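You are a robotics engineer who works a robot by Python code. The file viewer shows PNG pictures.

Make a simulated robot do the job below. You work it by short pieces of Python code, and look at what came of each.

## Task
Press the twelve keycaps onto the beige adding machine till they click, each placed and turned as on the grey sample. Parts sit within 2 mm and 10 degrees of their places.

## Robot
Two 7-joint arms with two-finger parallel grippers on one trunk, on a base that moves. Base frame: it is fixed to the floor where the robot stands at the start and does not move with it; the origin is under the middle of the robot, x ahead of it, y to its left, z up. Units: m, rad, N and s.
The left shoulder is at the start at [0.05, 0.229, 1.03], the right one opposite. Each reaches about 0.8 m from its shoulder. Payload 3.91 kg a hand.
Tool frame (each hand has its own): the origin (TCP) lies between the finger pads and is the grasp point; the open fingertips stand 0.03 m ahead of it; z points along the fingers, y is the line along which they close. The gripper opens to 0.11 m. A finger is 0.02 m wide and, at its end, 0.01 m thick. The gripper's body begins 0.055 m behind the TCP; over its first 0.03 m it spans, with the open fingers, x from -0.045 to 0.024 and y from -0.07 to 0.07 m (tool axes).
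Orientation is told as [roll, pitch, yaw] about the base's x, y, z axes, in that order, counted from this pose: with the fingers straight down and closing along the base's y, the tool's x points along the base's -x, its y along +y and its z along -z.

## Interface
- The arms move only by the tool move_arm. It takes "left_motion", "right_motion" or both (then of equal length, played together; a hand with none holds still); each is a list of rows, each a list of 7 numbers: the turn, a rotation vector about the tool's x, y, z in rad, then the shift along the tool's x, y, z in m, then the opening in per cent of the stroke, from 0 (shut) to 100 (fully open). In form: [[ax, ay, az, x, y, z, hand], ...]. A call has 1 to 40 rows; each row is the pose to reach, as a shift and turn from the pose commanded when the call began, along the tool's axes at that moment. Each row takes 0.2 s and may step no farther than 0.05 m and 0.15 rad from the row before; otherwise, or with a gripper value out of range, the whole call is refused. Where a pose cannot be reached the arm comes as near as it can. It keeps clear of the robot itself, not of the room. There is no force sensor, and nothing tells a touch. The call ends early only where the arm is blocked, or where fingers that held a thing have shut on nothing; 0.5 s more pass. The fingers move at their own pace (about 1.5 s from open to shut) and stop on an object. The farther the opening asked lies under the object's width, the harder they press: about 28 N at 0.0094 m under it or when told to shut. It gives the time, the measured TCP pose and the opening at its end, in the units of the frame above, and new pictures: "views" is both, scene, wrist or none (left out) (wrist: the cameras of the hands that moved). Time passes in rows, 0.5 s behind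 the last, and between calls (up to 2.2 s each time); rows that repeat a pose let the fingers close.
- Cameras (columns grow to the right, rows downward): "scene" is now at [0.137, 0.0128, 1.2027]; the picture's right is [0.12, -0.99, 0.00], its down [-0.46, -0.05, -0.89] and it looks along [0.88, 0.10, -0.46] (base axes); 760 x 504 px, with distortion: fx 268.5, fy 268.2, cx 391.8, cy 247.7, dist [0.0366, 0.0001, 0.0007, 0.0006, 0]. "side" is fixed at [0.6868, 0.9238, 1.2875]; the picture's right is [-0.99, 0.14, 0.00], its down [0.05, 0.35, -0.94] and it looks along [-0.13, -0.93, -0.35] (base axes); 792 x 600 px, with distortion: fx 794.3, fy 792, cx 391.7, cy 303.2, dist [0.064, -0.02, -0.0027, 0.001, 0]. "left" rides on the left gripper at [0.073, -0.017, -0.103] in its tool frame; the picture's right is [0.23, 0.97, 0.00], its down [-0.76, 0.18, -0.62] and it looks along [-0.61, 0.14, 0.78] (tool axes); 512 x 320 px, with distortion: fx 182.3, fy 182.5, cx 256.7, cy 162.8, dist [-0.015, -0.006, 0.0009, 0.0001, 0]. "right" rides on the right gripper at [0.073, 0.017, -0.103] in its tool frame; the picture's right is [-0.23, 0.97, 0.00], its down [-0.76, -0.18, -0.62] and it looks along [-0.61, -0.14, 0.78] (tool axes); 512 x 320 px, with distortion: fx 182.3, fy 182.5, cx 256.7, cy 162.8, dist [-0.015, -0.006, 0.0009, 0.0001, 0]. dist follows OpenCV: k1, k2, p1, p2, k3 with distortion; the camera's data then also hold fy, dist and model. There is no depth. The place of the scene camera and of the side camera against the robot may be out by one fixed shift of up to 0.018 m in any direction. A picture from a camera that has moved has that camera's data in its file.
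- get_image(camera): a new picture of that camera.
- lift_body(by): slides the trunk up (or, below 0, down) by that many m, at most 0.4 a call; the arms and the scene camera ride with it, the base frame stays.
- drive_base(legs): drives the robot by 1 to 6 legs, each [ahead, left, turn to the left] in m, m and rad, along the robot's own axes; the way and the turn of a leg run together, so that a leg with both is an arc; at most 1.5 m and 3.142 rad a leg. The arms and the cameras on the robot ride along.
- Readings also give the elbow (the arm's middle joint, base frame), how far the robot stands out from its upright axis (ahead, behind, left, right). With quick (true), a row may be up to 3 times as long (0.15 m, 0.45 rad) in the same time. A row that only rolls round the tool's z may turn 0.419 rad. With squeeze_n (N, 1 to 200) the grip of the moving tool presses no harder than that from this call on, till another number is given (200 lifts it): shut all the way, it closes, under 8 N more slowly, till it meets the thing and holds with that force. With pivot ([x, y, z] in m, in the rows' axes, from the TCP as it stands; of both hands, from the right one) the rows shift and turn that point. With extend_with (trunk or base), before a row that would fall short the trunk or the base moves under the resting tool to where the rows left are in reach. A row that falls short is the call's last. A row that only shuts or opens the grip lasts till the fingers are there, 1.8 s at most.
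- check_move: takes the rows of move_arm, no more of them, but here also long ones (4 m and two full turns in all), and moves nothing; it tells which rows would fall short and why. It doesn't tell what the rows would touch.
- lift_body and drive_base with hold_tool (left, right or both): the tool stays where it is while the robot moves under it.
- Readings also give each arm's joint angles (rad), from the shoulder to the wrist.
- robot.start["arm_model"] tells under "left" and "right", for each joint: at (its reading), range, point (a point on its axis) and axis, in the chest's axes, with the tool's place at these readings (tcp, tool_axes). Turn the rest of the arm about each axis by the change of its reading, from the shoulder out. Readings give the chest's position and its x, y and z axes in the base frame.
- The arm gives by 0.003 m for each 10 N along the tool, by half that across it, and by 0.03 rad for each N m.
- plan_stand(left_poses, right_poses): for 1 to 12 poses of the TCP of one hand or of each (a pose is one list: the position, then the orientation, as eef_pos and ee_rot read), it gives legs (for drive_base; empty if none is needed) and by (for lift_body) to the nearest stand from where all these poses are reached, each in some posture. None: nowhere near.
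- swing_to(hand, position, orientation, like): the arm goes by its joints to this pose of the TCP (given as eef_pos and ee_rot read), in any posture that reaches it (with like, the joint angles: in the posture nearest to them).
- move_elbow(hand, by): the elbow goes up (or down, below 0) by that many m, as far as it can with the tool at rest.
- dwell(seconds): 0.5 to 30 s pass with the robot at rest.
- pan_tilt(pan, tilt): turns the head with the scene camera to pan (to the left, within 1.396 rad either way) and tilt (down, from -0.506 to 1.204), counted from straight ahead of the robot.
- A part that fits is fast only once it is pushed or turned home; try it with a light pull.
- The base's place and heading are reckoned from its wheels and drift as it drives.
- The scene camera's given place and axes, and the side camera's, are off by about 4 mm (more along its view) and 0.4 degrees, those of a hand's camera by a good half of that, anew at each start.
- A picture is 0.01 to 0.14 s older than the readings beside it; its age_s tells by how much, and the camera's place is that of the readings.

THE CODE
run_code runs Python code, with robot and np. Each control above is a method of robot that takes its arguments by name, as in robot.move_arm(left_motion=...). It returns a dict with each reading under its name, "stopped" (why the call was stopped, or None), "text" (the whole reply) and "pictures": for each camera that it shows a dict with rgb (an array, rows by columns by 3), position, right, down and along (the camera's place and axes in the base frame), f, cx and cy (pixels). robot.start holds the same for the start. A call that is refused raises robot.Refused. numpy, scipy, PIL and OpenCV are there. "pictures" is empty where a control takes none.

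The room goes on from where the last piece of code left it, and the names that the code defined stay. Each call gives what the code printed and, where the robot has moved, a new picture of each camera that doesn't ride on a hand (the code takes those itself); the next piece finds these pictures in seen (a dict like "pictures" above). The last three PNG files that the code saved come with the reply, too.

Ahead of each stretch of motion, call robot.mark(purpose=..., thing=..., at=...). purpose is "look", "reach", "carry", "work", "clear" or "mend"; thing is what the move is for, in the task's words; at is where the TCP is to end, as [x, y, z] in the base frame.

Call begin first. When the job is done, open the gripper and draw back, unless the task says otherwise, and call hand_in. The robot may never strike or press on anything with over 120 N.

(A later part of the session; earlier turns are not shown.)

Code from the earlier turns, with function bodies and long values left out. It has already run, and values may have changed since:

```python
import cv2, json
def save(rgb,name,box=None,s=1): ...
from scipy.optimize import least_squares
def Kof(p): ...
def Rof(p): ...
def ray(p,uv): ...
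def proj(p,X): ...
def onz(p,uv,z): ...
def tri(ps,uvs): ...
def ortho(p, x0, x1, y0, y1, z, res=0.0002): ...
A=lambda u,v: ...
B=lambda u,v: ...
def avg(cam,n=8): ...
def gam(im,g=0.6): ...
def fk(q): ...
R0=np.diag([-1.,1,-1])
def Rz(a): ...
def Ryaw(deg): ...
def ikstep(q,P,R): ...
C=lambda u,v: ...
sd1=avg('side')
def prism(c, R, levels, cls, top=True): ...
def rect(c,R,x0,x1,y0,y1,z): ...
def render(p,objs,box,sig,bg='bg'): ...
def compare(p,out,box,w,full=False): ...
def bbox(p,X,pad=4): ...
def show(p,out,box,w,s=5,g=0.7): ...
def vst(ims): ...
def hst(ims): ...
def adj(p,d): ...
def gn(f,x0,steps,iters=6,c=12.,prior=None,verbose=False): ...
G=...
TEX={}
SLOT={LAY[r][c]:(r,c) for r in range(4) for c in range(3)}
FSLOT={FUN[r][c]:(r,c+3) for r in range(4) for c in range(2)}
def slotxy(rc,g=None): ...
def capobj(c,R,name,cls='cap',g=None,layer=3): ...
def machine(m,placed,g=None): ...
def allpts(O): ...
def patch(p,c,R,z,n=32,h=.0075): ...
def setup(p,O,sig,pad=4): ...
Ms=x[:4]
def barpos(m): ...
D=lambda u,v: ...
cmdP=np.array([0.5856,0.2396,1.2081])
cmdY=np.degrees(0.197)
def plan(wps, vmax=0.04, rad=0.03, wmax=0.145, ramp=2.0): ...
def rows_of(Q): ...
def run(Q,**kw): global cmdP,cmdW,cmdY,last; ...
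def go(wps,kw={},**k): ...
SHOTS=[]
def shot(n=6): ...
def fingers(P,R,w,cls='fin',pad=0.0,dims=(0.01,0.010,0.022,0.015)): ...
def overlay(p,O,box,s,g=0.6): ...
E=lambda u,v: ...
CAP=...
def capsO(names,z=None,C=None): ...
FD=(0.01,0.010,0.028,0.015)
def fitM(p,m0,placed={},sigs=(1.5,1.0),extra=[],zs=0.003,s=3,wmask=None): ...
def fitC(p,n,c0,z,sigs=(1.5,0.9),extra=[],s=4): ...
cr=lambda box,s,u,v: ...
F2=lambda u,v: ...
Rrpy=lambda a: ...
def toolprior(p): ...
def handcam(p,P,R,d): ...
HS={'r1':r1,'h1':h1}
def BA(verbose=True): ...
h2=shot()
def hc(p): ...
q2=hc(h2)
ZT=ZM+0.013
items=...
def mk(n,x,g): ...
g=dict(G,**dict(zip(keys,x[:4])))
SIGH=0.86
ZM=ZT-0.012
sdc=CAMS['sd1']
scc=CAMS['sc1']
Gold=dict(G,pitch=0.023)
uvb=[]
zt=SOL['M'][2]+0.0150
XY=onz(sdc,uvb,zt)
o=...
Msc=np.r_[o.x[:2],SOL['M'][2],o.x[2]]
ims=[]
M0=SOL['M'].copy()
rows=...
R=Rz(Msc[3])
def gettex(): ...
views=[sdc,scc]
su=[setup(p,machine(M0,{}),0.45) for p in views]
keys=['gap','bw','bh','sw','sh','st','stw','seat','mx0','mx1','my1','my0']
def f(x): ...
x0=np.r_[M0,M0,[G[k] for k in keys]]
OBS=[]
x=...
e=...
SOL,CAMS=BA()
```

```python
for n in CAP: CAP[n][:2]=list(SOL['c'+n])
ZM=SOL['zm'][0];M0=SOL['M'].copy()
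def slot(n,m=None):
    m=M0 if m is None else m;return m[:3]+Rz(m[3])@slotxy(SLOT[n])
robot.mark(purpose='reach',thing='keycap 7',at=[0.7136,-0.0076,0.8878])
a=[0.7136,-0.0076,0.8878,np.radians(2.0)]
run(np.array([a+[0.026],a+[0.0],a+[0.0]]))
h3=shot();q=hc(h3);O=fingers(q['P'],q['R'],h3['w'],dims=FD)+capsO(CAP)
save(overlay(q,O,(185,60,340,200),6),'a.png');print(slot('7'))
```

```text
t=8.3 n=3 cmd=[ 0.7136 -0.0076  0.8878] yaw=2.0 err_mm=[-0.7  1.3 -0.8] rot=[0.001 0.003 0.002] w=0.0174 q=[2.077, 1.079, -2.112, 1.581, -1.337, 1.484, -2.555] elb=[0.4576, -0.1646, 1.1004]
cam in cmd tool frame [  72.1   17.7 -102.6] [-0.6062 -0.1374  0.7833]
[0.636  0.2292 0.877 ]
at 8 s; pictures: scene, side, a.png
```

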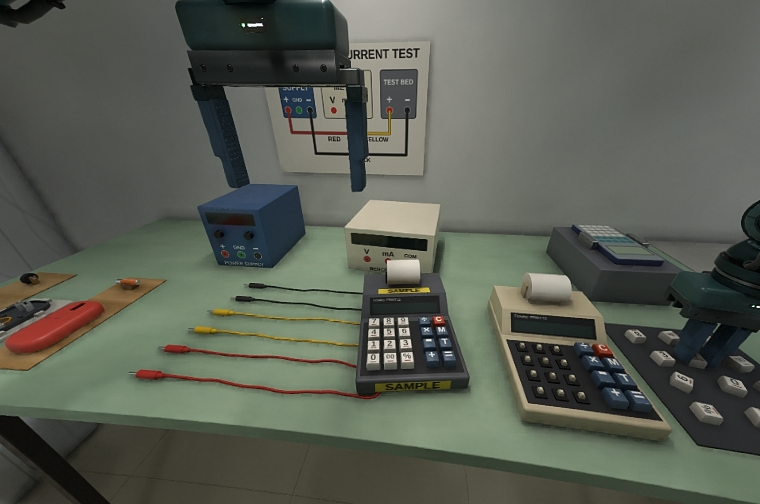

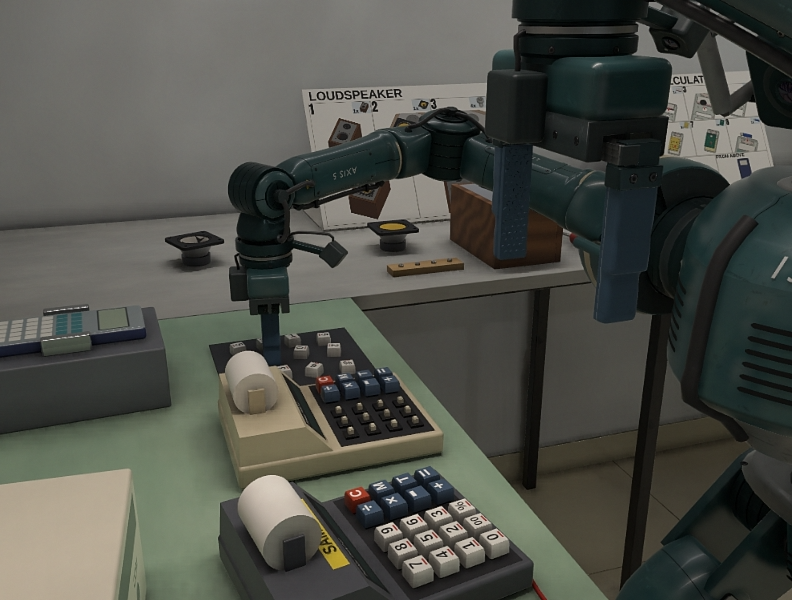

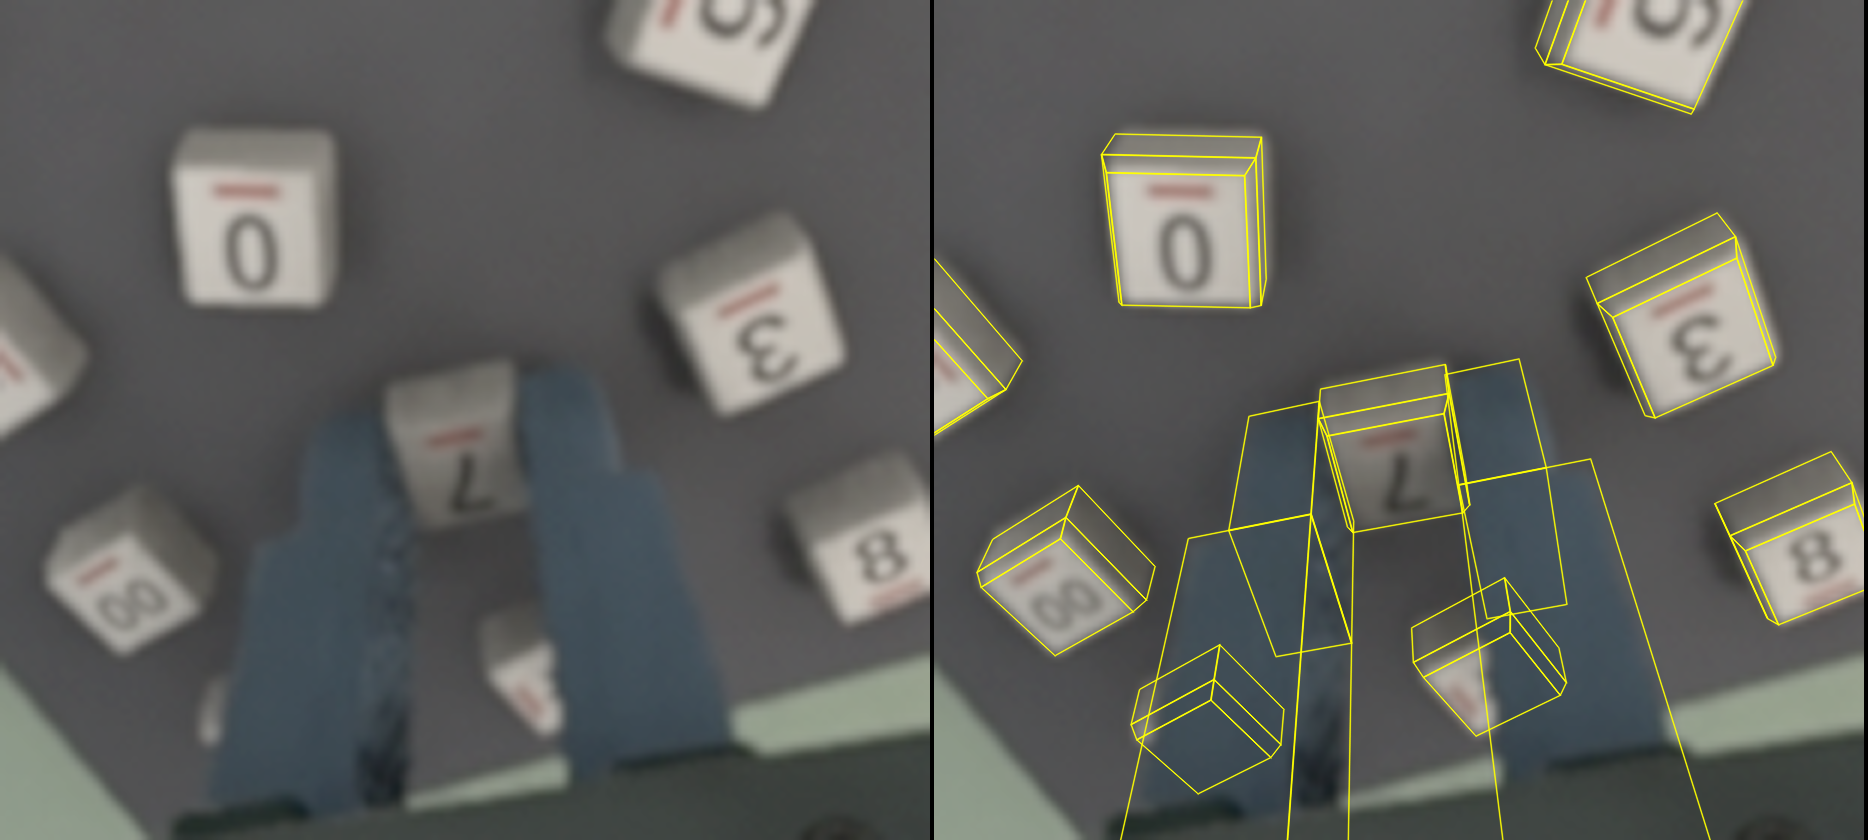

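```python
def carry(n,yaw,zh=0.928,off=(0,0),ztop=0.962):
    s=slot(n)+[off[0],off[1],0];robot.mark(purpose='carry',thing='keycap '+n,at=[float(s[0]),float(s[1]),0.917])
    go([(cmdP[0],cmdP[1],cmdP[2]+0.016,cmdY,0,0.02),(cmdP[0]+(s[0]-cmdP[0])*.15,cmdP[1]+0.01,ztop,cmdY+(yaw-cmdY)*.2,0),(s[0],s[1]-0.008,ztop-0.005,cmdY+(yaw-cmdY)*.95,0),(s[0],s[1],zh,yaw,0,0.018)],rad=0.04)
carry('7',10.9,0.930)
h4=shot();sd4=avg('side');sc4=avg('scene');q=hc(h4)
def heldO(q,n,off=(0,0,-0.036),rel=0): 
    U=q['R']@R0;return [capobj(q['P']+U@off,U@Rz(np.radians(rel)),n,'held',layer=4)]
O=heldO(q,'7')+machine(M0,{})
save(overlay(q,O,(80,0,340,200),3.6),'a.png');save(vst([overlay(adj(sd4,SOL['sd1']),O,(310,375,410,450),9),overlay(dict(CAMS['sc1'],rgb=sc4['rgb']),O,(495,310,595,385),9)]),'b.png')
```

```text
t=11.2 n=12 cmd=[0.636  0.2292 0.93  ] yaw=10.9 err_mm=[ 0.   0.6 -0.5] rot=[0.003 0.003 0.001] w=0.0174 q=[2.089, 0.606, -1.955, 1.773, -1.164, 1.424, -2.084] elb=[0.5244, -0.0452, 1.1551]
cam in cmd tool frame [  71.8   18.  -102.2] [-0.6045 -0.1355  0.785 ]
at 11 s; pictures: scene, side, a.png, b.png
```

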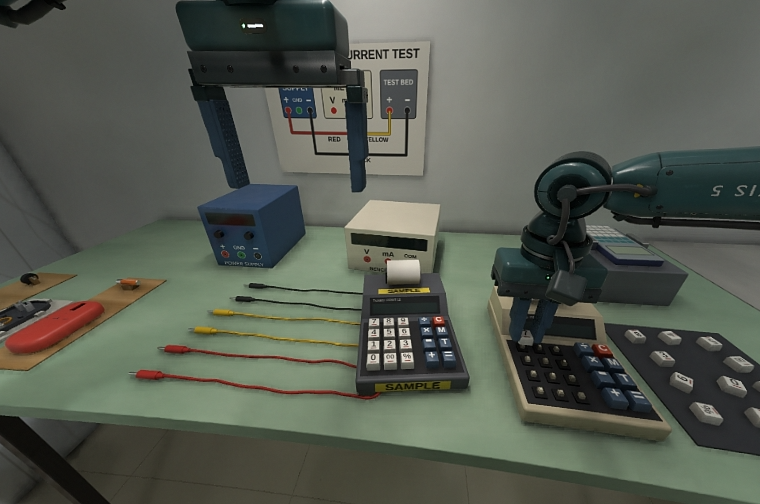

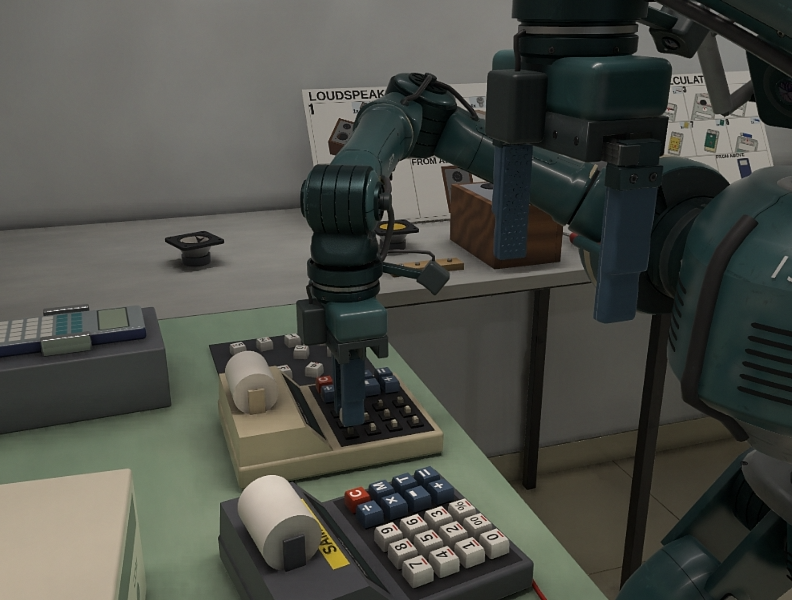

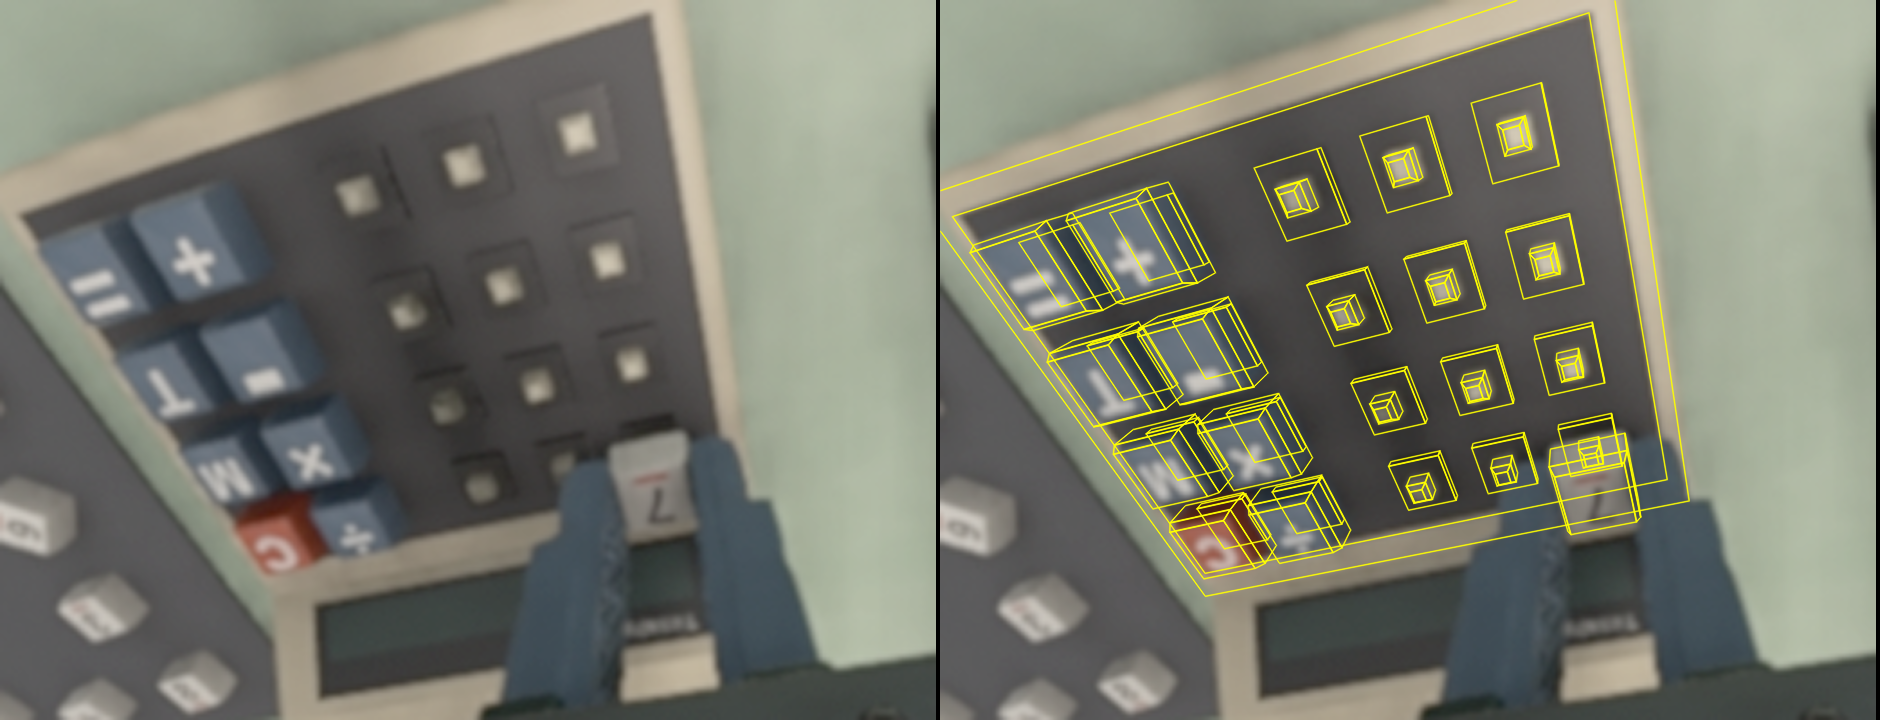

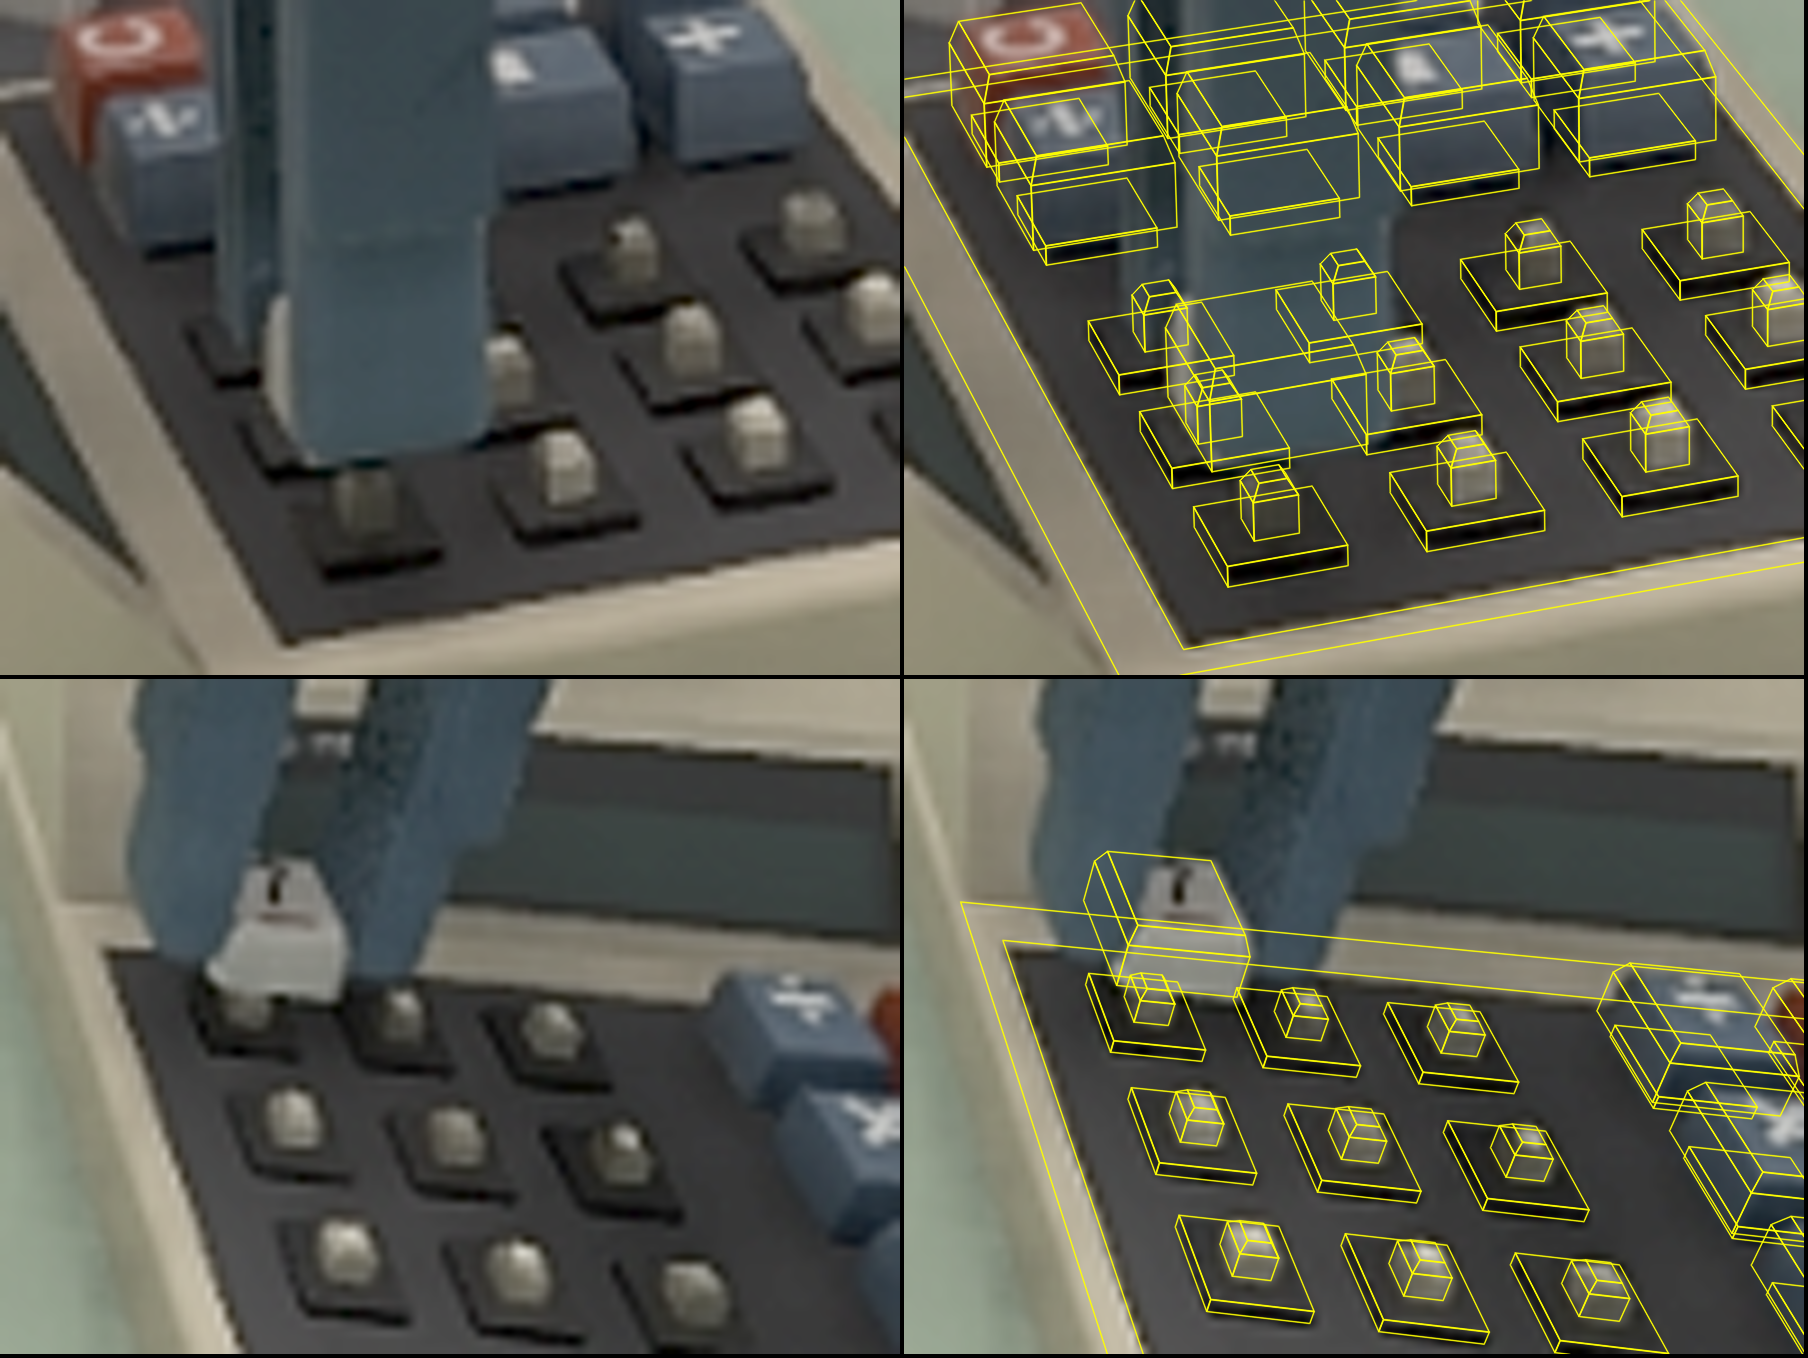

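```python
def flat(p,O,b,w,sig,bg='body',s=6):
    a,im=compare(p,render(p,O,b,sig,bg),b,w,True);a=a.mean(-1).astype(np.float32);i=im.mean(-1)
    g=(cv2.GaussianBlur(a*i*w,(0,0),s)+20)/(cv2.GaussianBlur(a*a*w,(0,0),s)+20)
    q=dict(p);q['rgbf']=p['rgbf'].copy();q['rgbf'][b[1]:b[3],b[0]:b[2]]/=np.clip(g,.4,2)[...,None];return q
BODY=np.ones((320,512),np.float32);cv2.fillPoly(BODY,[np.array([[100,255],[133,203],[405,163],[452,212],[452,320],[60,320]])],0)
def hsetup(q,O,extra):
    b=bbox(q,allpts(O));out=render(q,O+extra,b,SIGH);return b,((out['bg']+out.get('mask',0)<0.03)*BODY[b[1]:b[3],b[0]:b[2]]).astype(np.float32)
def maskO(q,held=True):
    O=fingers(q['P'],q['R'],q['w'],'mask',0.002,FD)
    if held:
        U=q['R']@R0;O.append(dict(faces=[(a,'mask') for a,c in prism(q['P']+U@[0,0,-0.038],U,[(0,0.011),(0.016,0.011)],'m')],layer=4))
    return O
q=hc(h4);b,w=hsetup(q,machine(M0,{}),maskO(q))
views=[CAMS['sd1'],CAMS['sc1'],flat(q,machine(M0,{}),b,w,SIGH)];su=[setup(p,machine(M0,{}),0.45) for p in views[:2]]+[(b,w)];sg=[.45,.45,SIGH]
keys=['gap','bw','bh','sw','sh','st','stw','seat','mx0','mx1','my1','my0']
def f(x):
    g=dict(G,**dict(zip(keys,x[12:])));return np.concatenate([compare(p,render(p,machine(x[4*i:4*i+4],{},g),su[i][0],sg[i],'body'),*su[i]) for i,p in enumerate(views)])
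x0=np.r_[M0,M0,M0,[G[k] for k in keys]]
x,e=gn(f,x0,([1e-4]*3+[1e-3])*3+[1e-4]*len(keys),iters=7,prior=(x0,([.005]*3+[1])*3+[.002]*len(keys)));G.update(zip(keys,map(float,x[12:])));print(x[:12].reshape(3,4),e,{k:round(v*1000,2) for k,v in G.items()})
save(show(views[2],render(views[2],machine(x[8:12],{}),b,SIGH,'body'),b,w,3),'a.png');Mfit=x[:12].reshape(3,4)
```

```text
[[0.5682 0.2156 0.8767 0.1893]
 [0.568  0.2164 0.8773 0.1908]
 [0.5679 0.2167 0.877  0.1895]] 7.851883732147856 {'pitch': 23.0, 'gap': 33.7, 'hw': 8.9, 'tw': 7.85, 'H': 12.0, 'hs': 8.7, 'bw': 7.01, 'bh': 2.65, 'sw': 2.71, 'sh': 4.9, 'st': 6.52, 'stw': 1.58, 'seat': 3.28, 'mx0': 15.25, 'mx1': 14.85, 'my0': 19.51, 'my1': 17.86}
at 11 s; pictures: none, as the robot has not moved
```

```python
def fitHeld(p,q,n,z,rel,m,placed,sig,s=6,x0=(0,0,0)):
    # p: camera used; q: tool pose
    x=np.array(x0,float);Om=machine(m,placed)
    def mk(x):
        U=q['R']@R0;return heldO(q,n,(x[0],x[1],z),rel+x[2])+fingers(q['P']+U@[0,x[1],0],q['R'],0.0178,dims=(0.0096,0.010,0.028,0.015))+Om
    O=heldO(q,n,(x[0],x[1],z),rel);b=bbox(p,allpts(O),5);w=cv2.dilate((render(p,O,b,sig)['bg']<0.5).astype(np.float32),np.ones((5,5)))
    for it in range(2):
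        pf=flat(p,mk(x),b,w,sig,'bg',5) if it else p
        x,e=gn(lambda x:compare(pf,render(pf,mk(x),b,sig),b,w),x,[1e-4,1e-4,.5],iters=5)
    return x,e,show(pf,render(pf,mk(x),b,sig),b,w,s)
q=hc(h4);xh,e,im1=fitHeld(q,q,'7',-0.036,0,Mfit[2],{},SIGH);print('hand',xh*[1000,1000,1],e)
U=q['R']@R0;print('cap-stem by hand cam',(q['P']+U@[xh[0],xh[1],-.036]-slot('7',Mfit[2]))*1000)
ps=dict(CAMS['sc1'],rgb=sc4['rgb'],rgbf=sc4['rgbf']);m,e,im3=fitM(ps,Mfit[1],sigs=(.45,),extra=maskO(q),zs=0.0001);print(m,e)
xs,e,im2=fitHeld(ps,q,'7',-0.036,0,m,{},.45);print('scene',xs*[1000,1000,1],e);print('cap-stem by scene cam',(q['P']+U@[xs[0],xs[1],-.036]-slot('7',m))*1000)
d=h4['rgbf'][115:152,243:278]/h4['rgbf'][128:144,254:268].mean()*128;d3=h3['rgbf'][115:152,243:278]/h3['rgbf'][128:144,254:268].mean()*128
save(vst([im1,im2,im3,cv2.resize(np.clip(hst([d,d3]),0,255).astype(np.uint8),None,fx=8,fy=8,interpolation=cv2.INTER_CUBIC)]),'a.png')
```

```text
hand [ 0.0411  0.0027 -1.8673] 6.113463112264342
cap-stem by hand cam [ 0.4072  0.4116 16.4709]
[0.5677 0.2162 0.8772 0.1895] 11.173290183342315
scene [ 0.1933 -0.7425 -4.1458] 11.017621789840318
cap-stem by scene cam [ 0.9347  0.1665 16.2216]
at 11 s; pictures: a.png
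```

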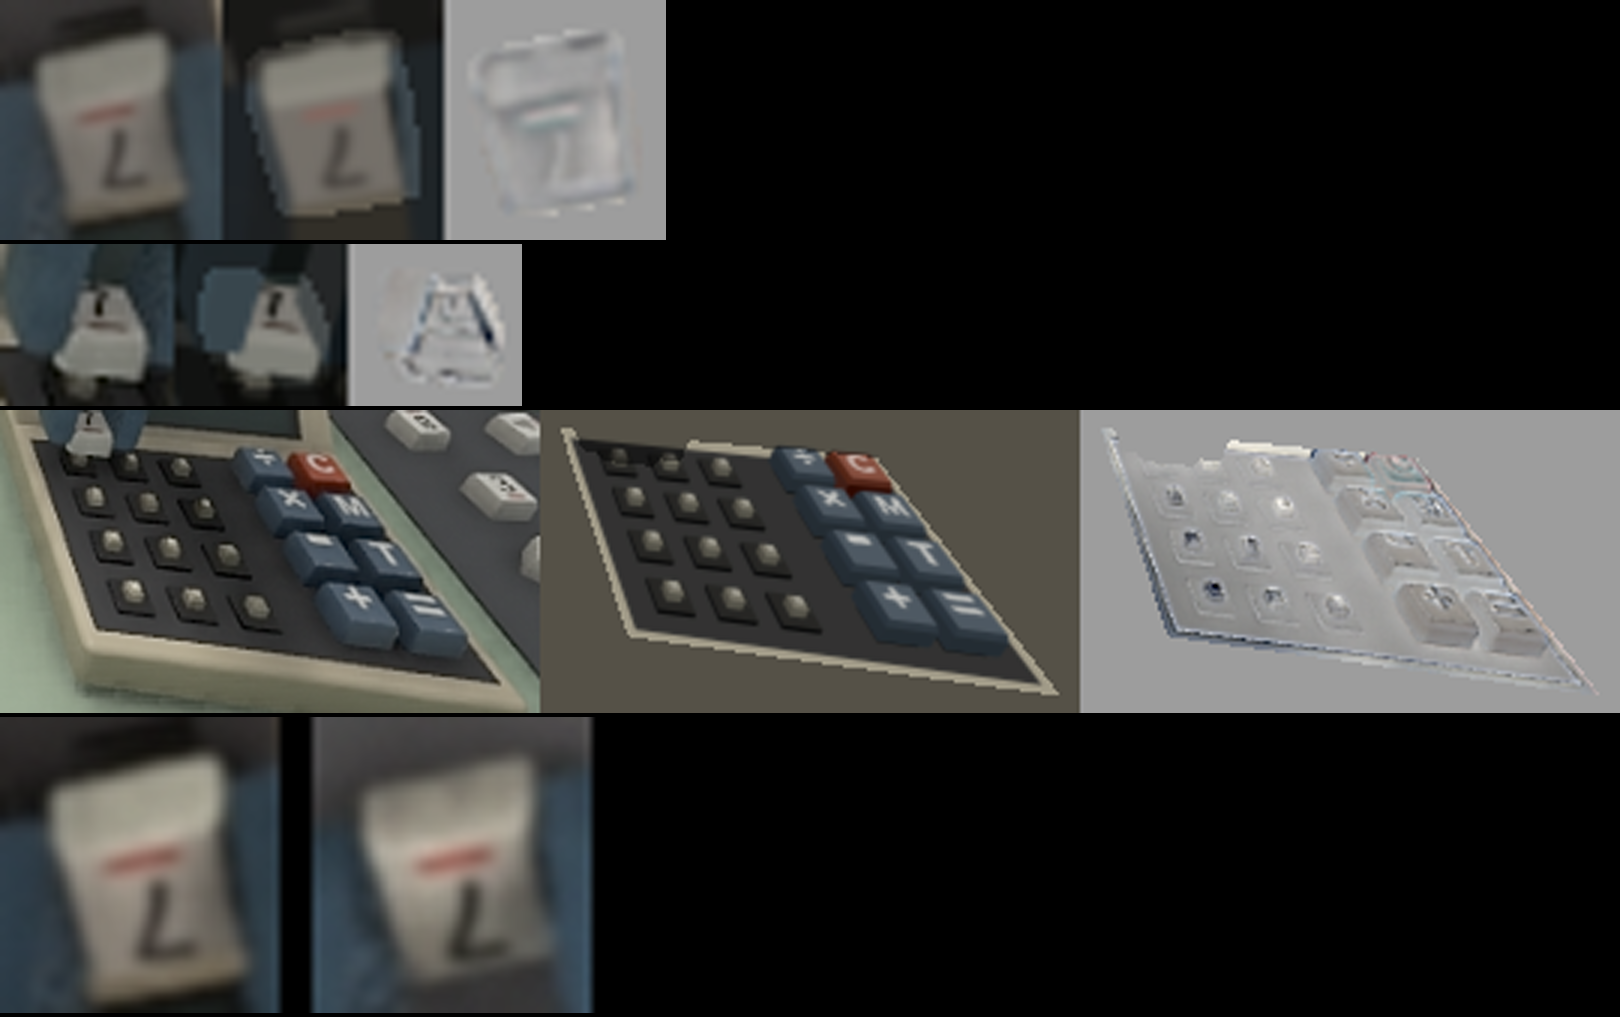

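```python
PLACED={}
def measure(n,rel=0,held=True,zoff=-0.036,fixed=True):
    p=shot();q=hc(p);m=M0.copy()
    for it,sig in enumerate((1.3,SIGH)):
        b,w=hsetup(q,machine(m,PLACED),maskO(q,held));qf=flat(q,machine(m,PLACED),b,w,SIGH) if it else q
        m,e=gn(lambda x:compare(qf,render(qf,machine(x,PLACED),b,sig,'body'),b,w),m,[1e-4]*3+[1e-3],iters=4)
    ims=[show(qf,render(qf,machine(m,PLACED),b,SIGH,'body'),b,w,2)];U=q['R']@R0
    t=q['P']+U@[0,0,-0.03]-slot(n,m);print('M-M0',((m-M0)*1000).round(2),'rms',round(e,1),'tip-stem',(t*1000).round(2),'z vs cmd',round((t[2]+M0[2]+0.03-cmdP[2])*1000,2))
    p['m']=m;p['tip']=t;d=None
    if held:
        xh,e,im=fitHeld(q,q,n,zoff,rel,m,PLACED,SIGH);ims.append(im);d=q['P']+U@[xh[0],xh[1],zoff]-slot(n,m);p['xh']=xh
        dy=(np.degrees(np.arctan2(U[1,0],U[0,0])-m[3])+rel+180)%360-180
        print('in hand',(xh*[1000,1000,1]).round(2),'rms',round(e,1),'cap-stem',(d*1000).round(2),'hand dyaw',round(dy,2))
    if fixed:
        a=adj(avg('side',4),SOL['sd1']);s=avg('scene',4);c=dict(CAMS['sc1'],rgb=s['rgb'],rgbf=s['rgbf']);p['side']=a;p['scene']=c;row=[]
        for cam in (a,c):
            u,v=proj(cam,slot(n)+[0,0,.012])[0].astype(int);row.append(cv2.resize(gam(cam['rgb'][v-30:v+30,u-40:u+40],.6),None,fx=9,fy=9,interpolation=cv2.INTER_CUBIC))
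        ims.append(hst(row))
    save(vst(ims),'m%d.png'%(len(SHOTS)%3));return d
robot.mark(purpose='carry',thing='keycap 7',at=[0.6355,0.2289,0.917])
go([(0.6355,0.2289,0.926,10.8,0,0.004),(0.6355,0.2289,0.917,10.8,0,0.003)],rad=0.002,ramp=1.5)
measure('7')
```

```text
t=12.6 n=6 cmd=[0.6355 0.2289 0.917 ] yaw=10.8 err_mm=[0.  1.6 0. ] rot=[0.003 0.003 0.003] w=0.0174 q=[2.068, 0.607, -1.965, 1.785, -1.187, 1.401, -2.073] elb=[0.5261, -0.0439, 1.1488]
cam in cmd tool frame [  72.7   17.4 -102.9] [-0.6052 -0.1377  0.7841]
M-M0 [-0.77  0.28 -0.25 -0.21] rms 5.9 tip-stem [ 0.17  0.32 10.11] z vs cmd 0.14
in hand [ 0.4  -0.09 -1.26] rms 5.1 cap-stem [0.57 0.32 4.11] hand dyaw 0.1
at 13 s; pictures: scene, side, m2.png
```

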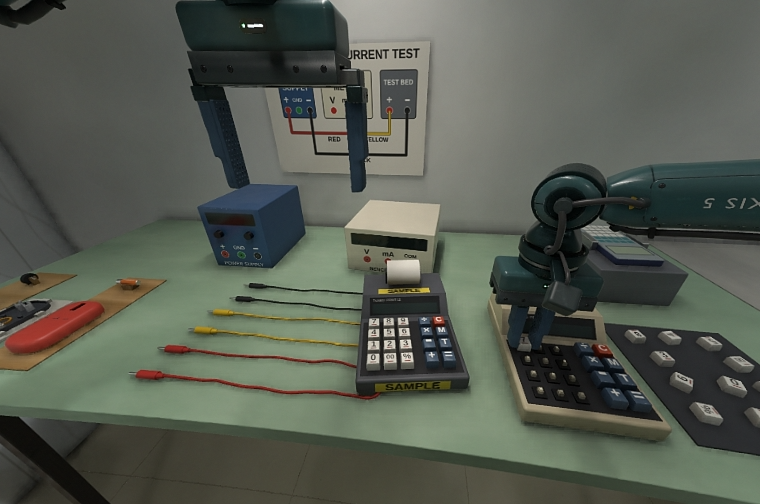

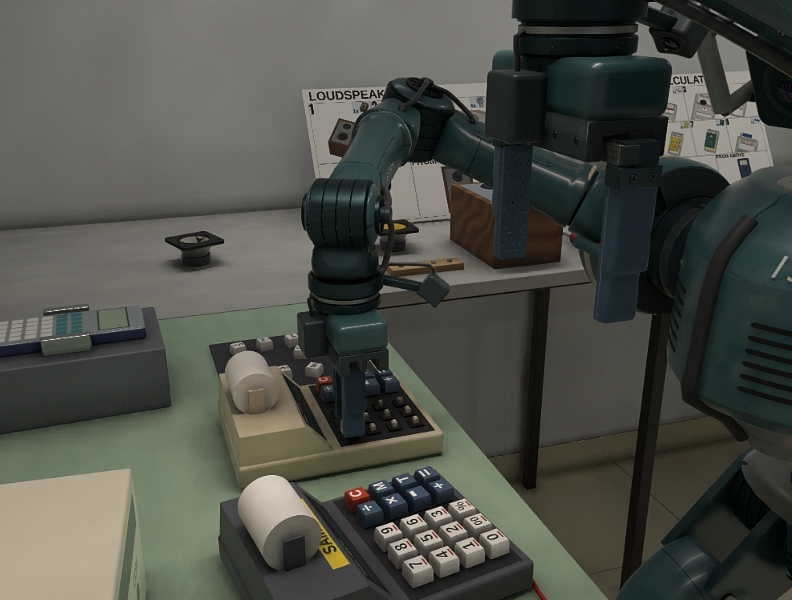

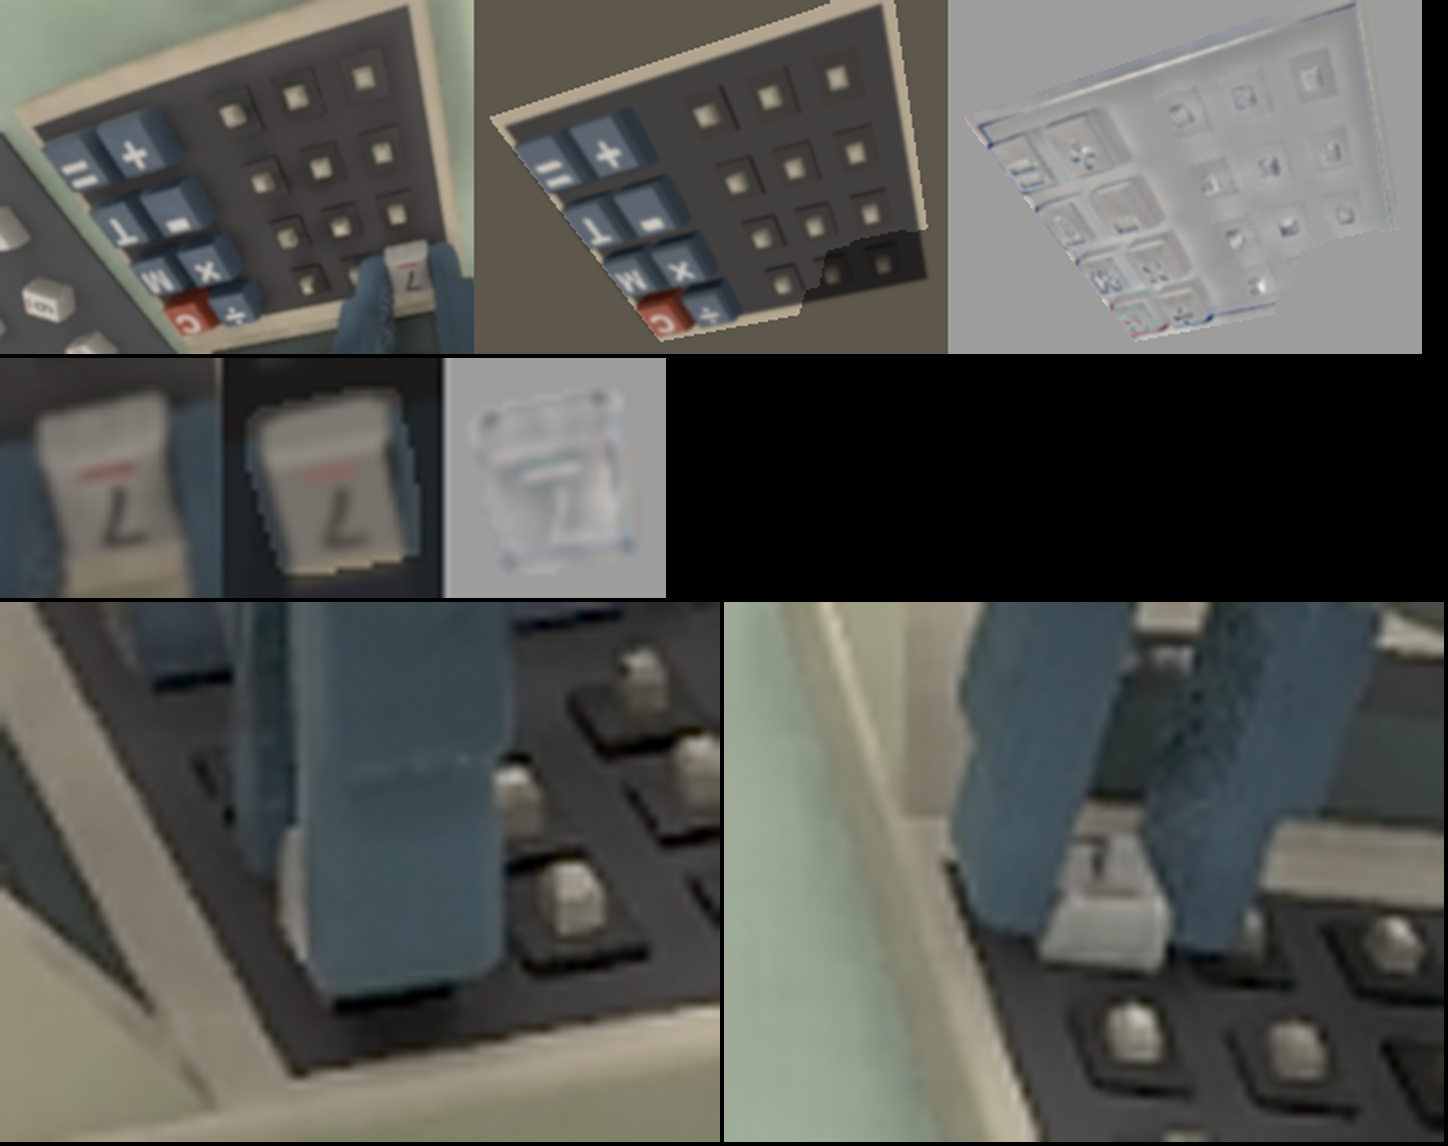

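```python
robot.mark(purpose='work',thing='keycap 7',at=[0.6355,0.2289,0.916])
go([(0.6355,0.2289,0.912,10.8,0,0.002)],ramp=1.0)
measure('7')
```

```text
t=13.6 n=4 cmd=[0.6355 0.2289 0.912 ] yaw=10.8 err_mm=[0.7 1.2 3.2] rot=[0.003 0.001 0.003] w=0.0174 q=[2.065, 0.609, -1.965, 1.787, -1.194, 1.398, -2.072] elb=[0.5291, -0.0511, 1.1501]
cam in cmd tool frame [  72.5   17.7 -106.8] [-0.6061 -0.1387  0.7832]
M-M0 [-0.58  0.52 -1.14 -0.74] rms 6.0 tip-stem [0.38 0.06 8.41] z vs cmd 3.44
in hand [ 0.44 -0.11 -1.02] rms 5.2 cap-stem [0.83 0.05 2.41] hand dyaw 0.11
at 14 s; pictures: scene, side, m0.png
```

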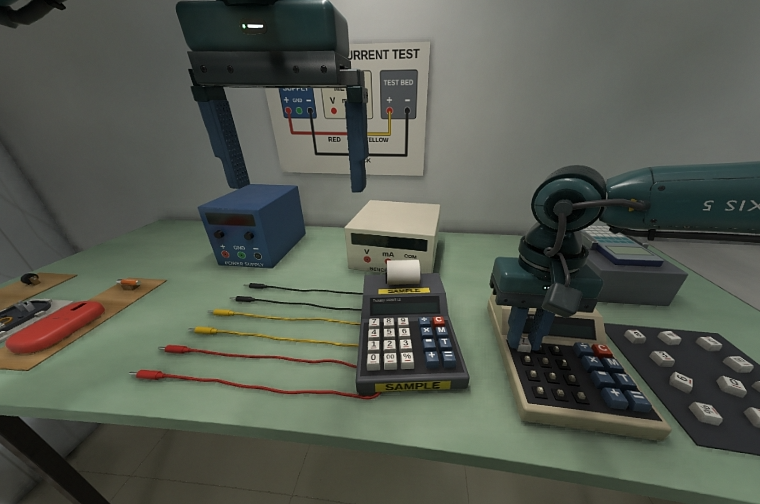

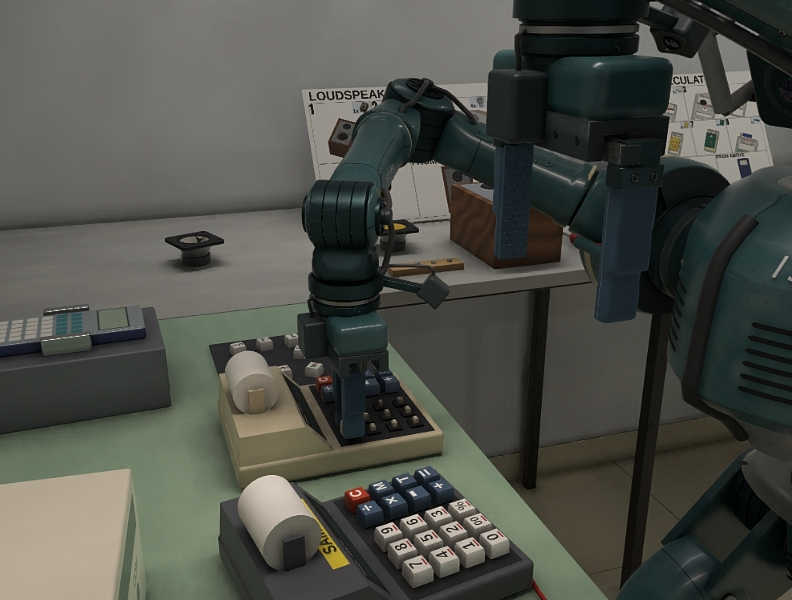

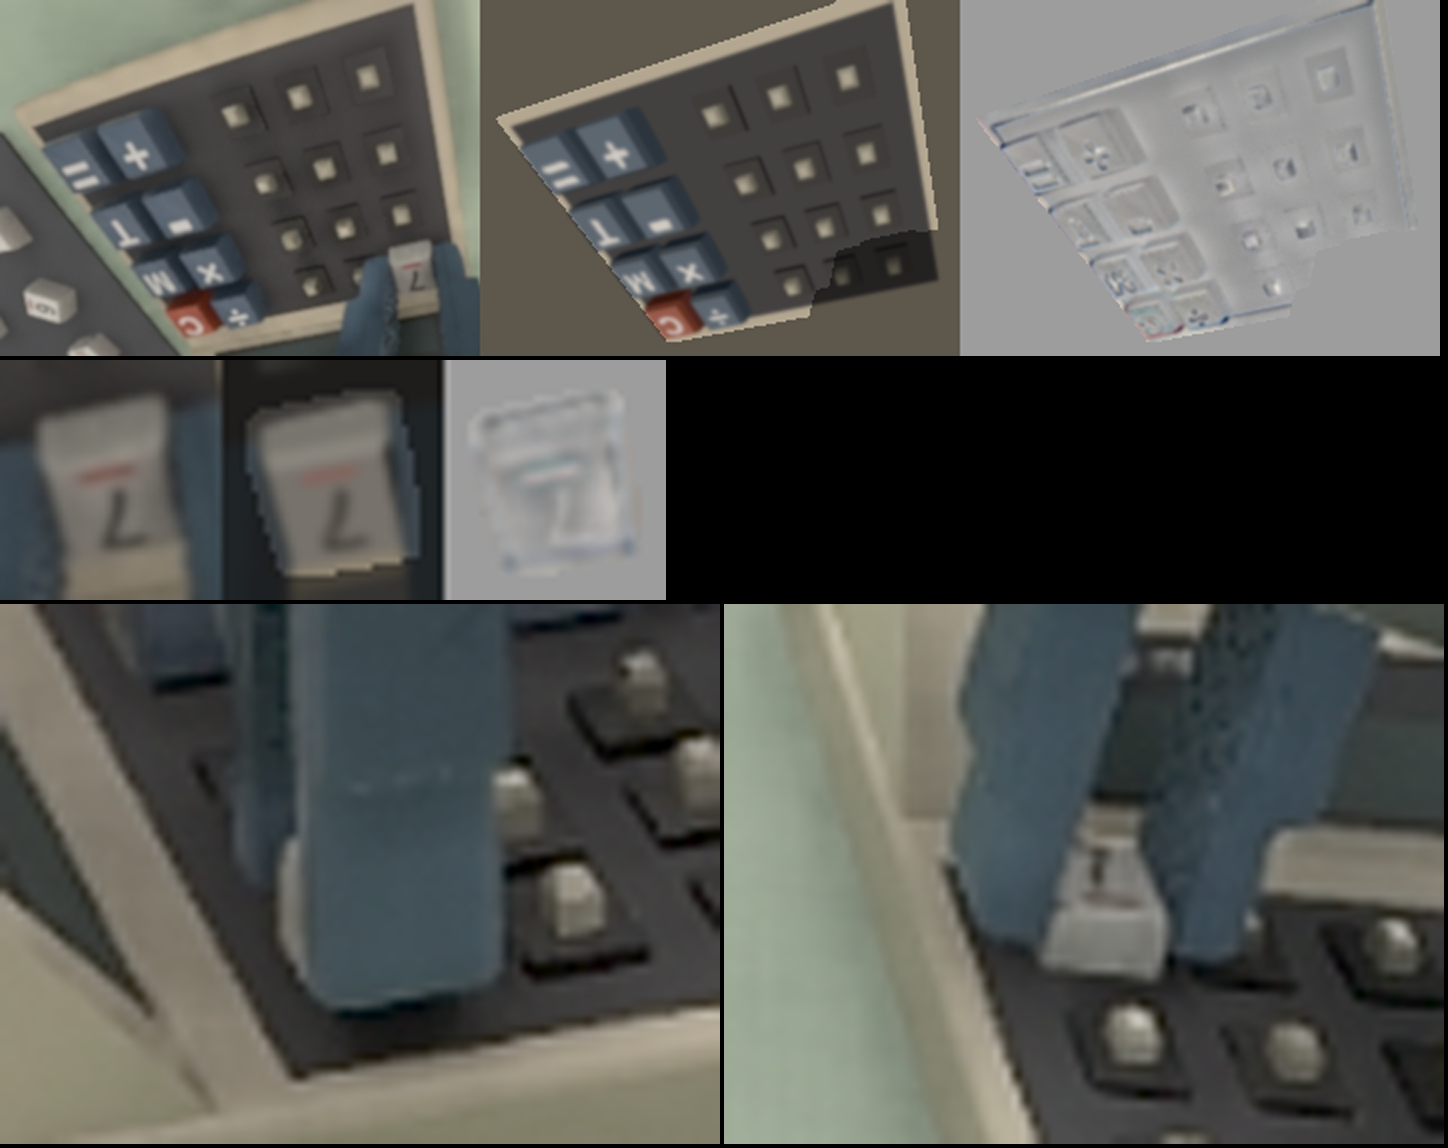

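```python
robot.mark(purpose='work',thing='keycap 7',at=[0.6355,0.2289,0.916])
go([(0.6355,0.2289,0.9175,10.8,0,0.003)],ramp=1.0)
measure('7')
```

```text
t=14.3 n=3 cmd=[0.6355 0.2289 0.9175] yaw=10.8 err_mm=[ 0.8  1.2 -2.3] rot=[0.003 0.003 0.003] w=0.0174 q=[2.065, 0.609, -1.963, 1.785, -1.19, 1.401, -2.073] elb=[0.5291, -0.0511, 1.1501]
cam in cmd tool frame [  71.3   18.  -101.2] [-0.6044 -0.1369  0.7848]
M-M0 [-0.33  0.67  0.47 -0.23] rms 5.9 tip-stem [0.4  0.07 8.54] z vs cmd -1.93
in hand [ 0.41 -0.06 -1.05] rms 5.1 cap-stem [0.79 0.1  2.54] hand dyaw 0.14
at 14 s; pictures: scene, side, m1.png
```

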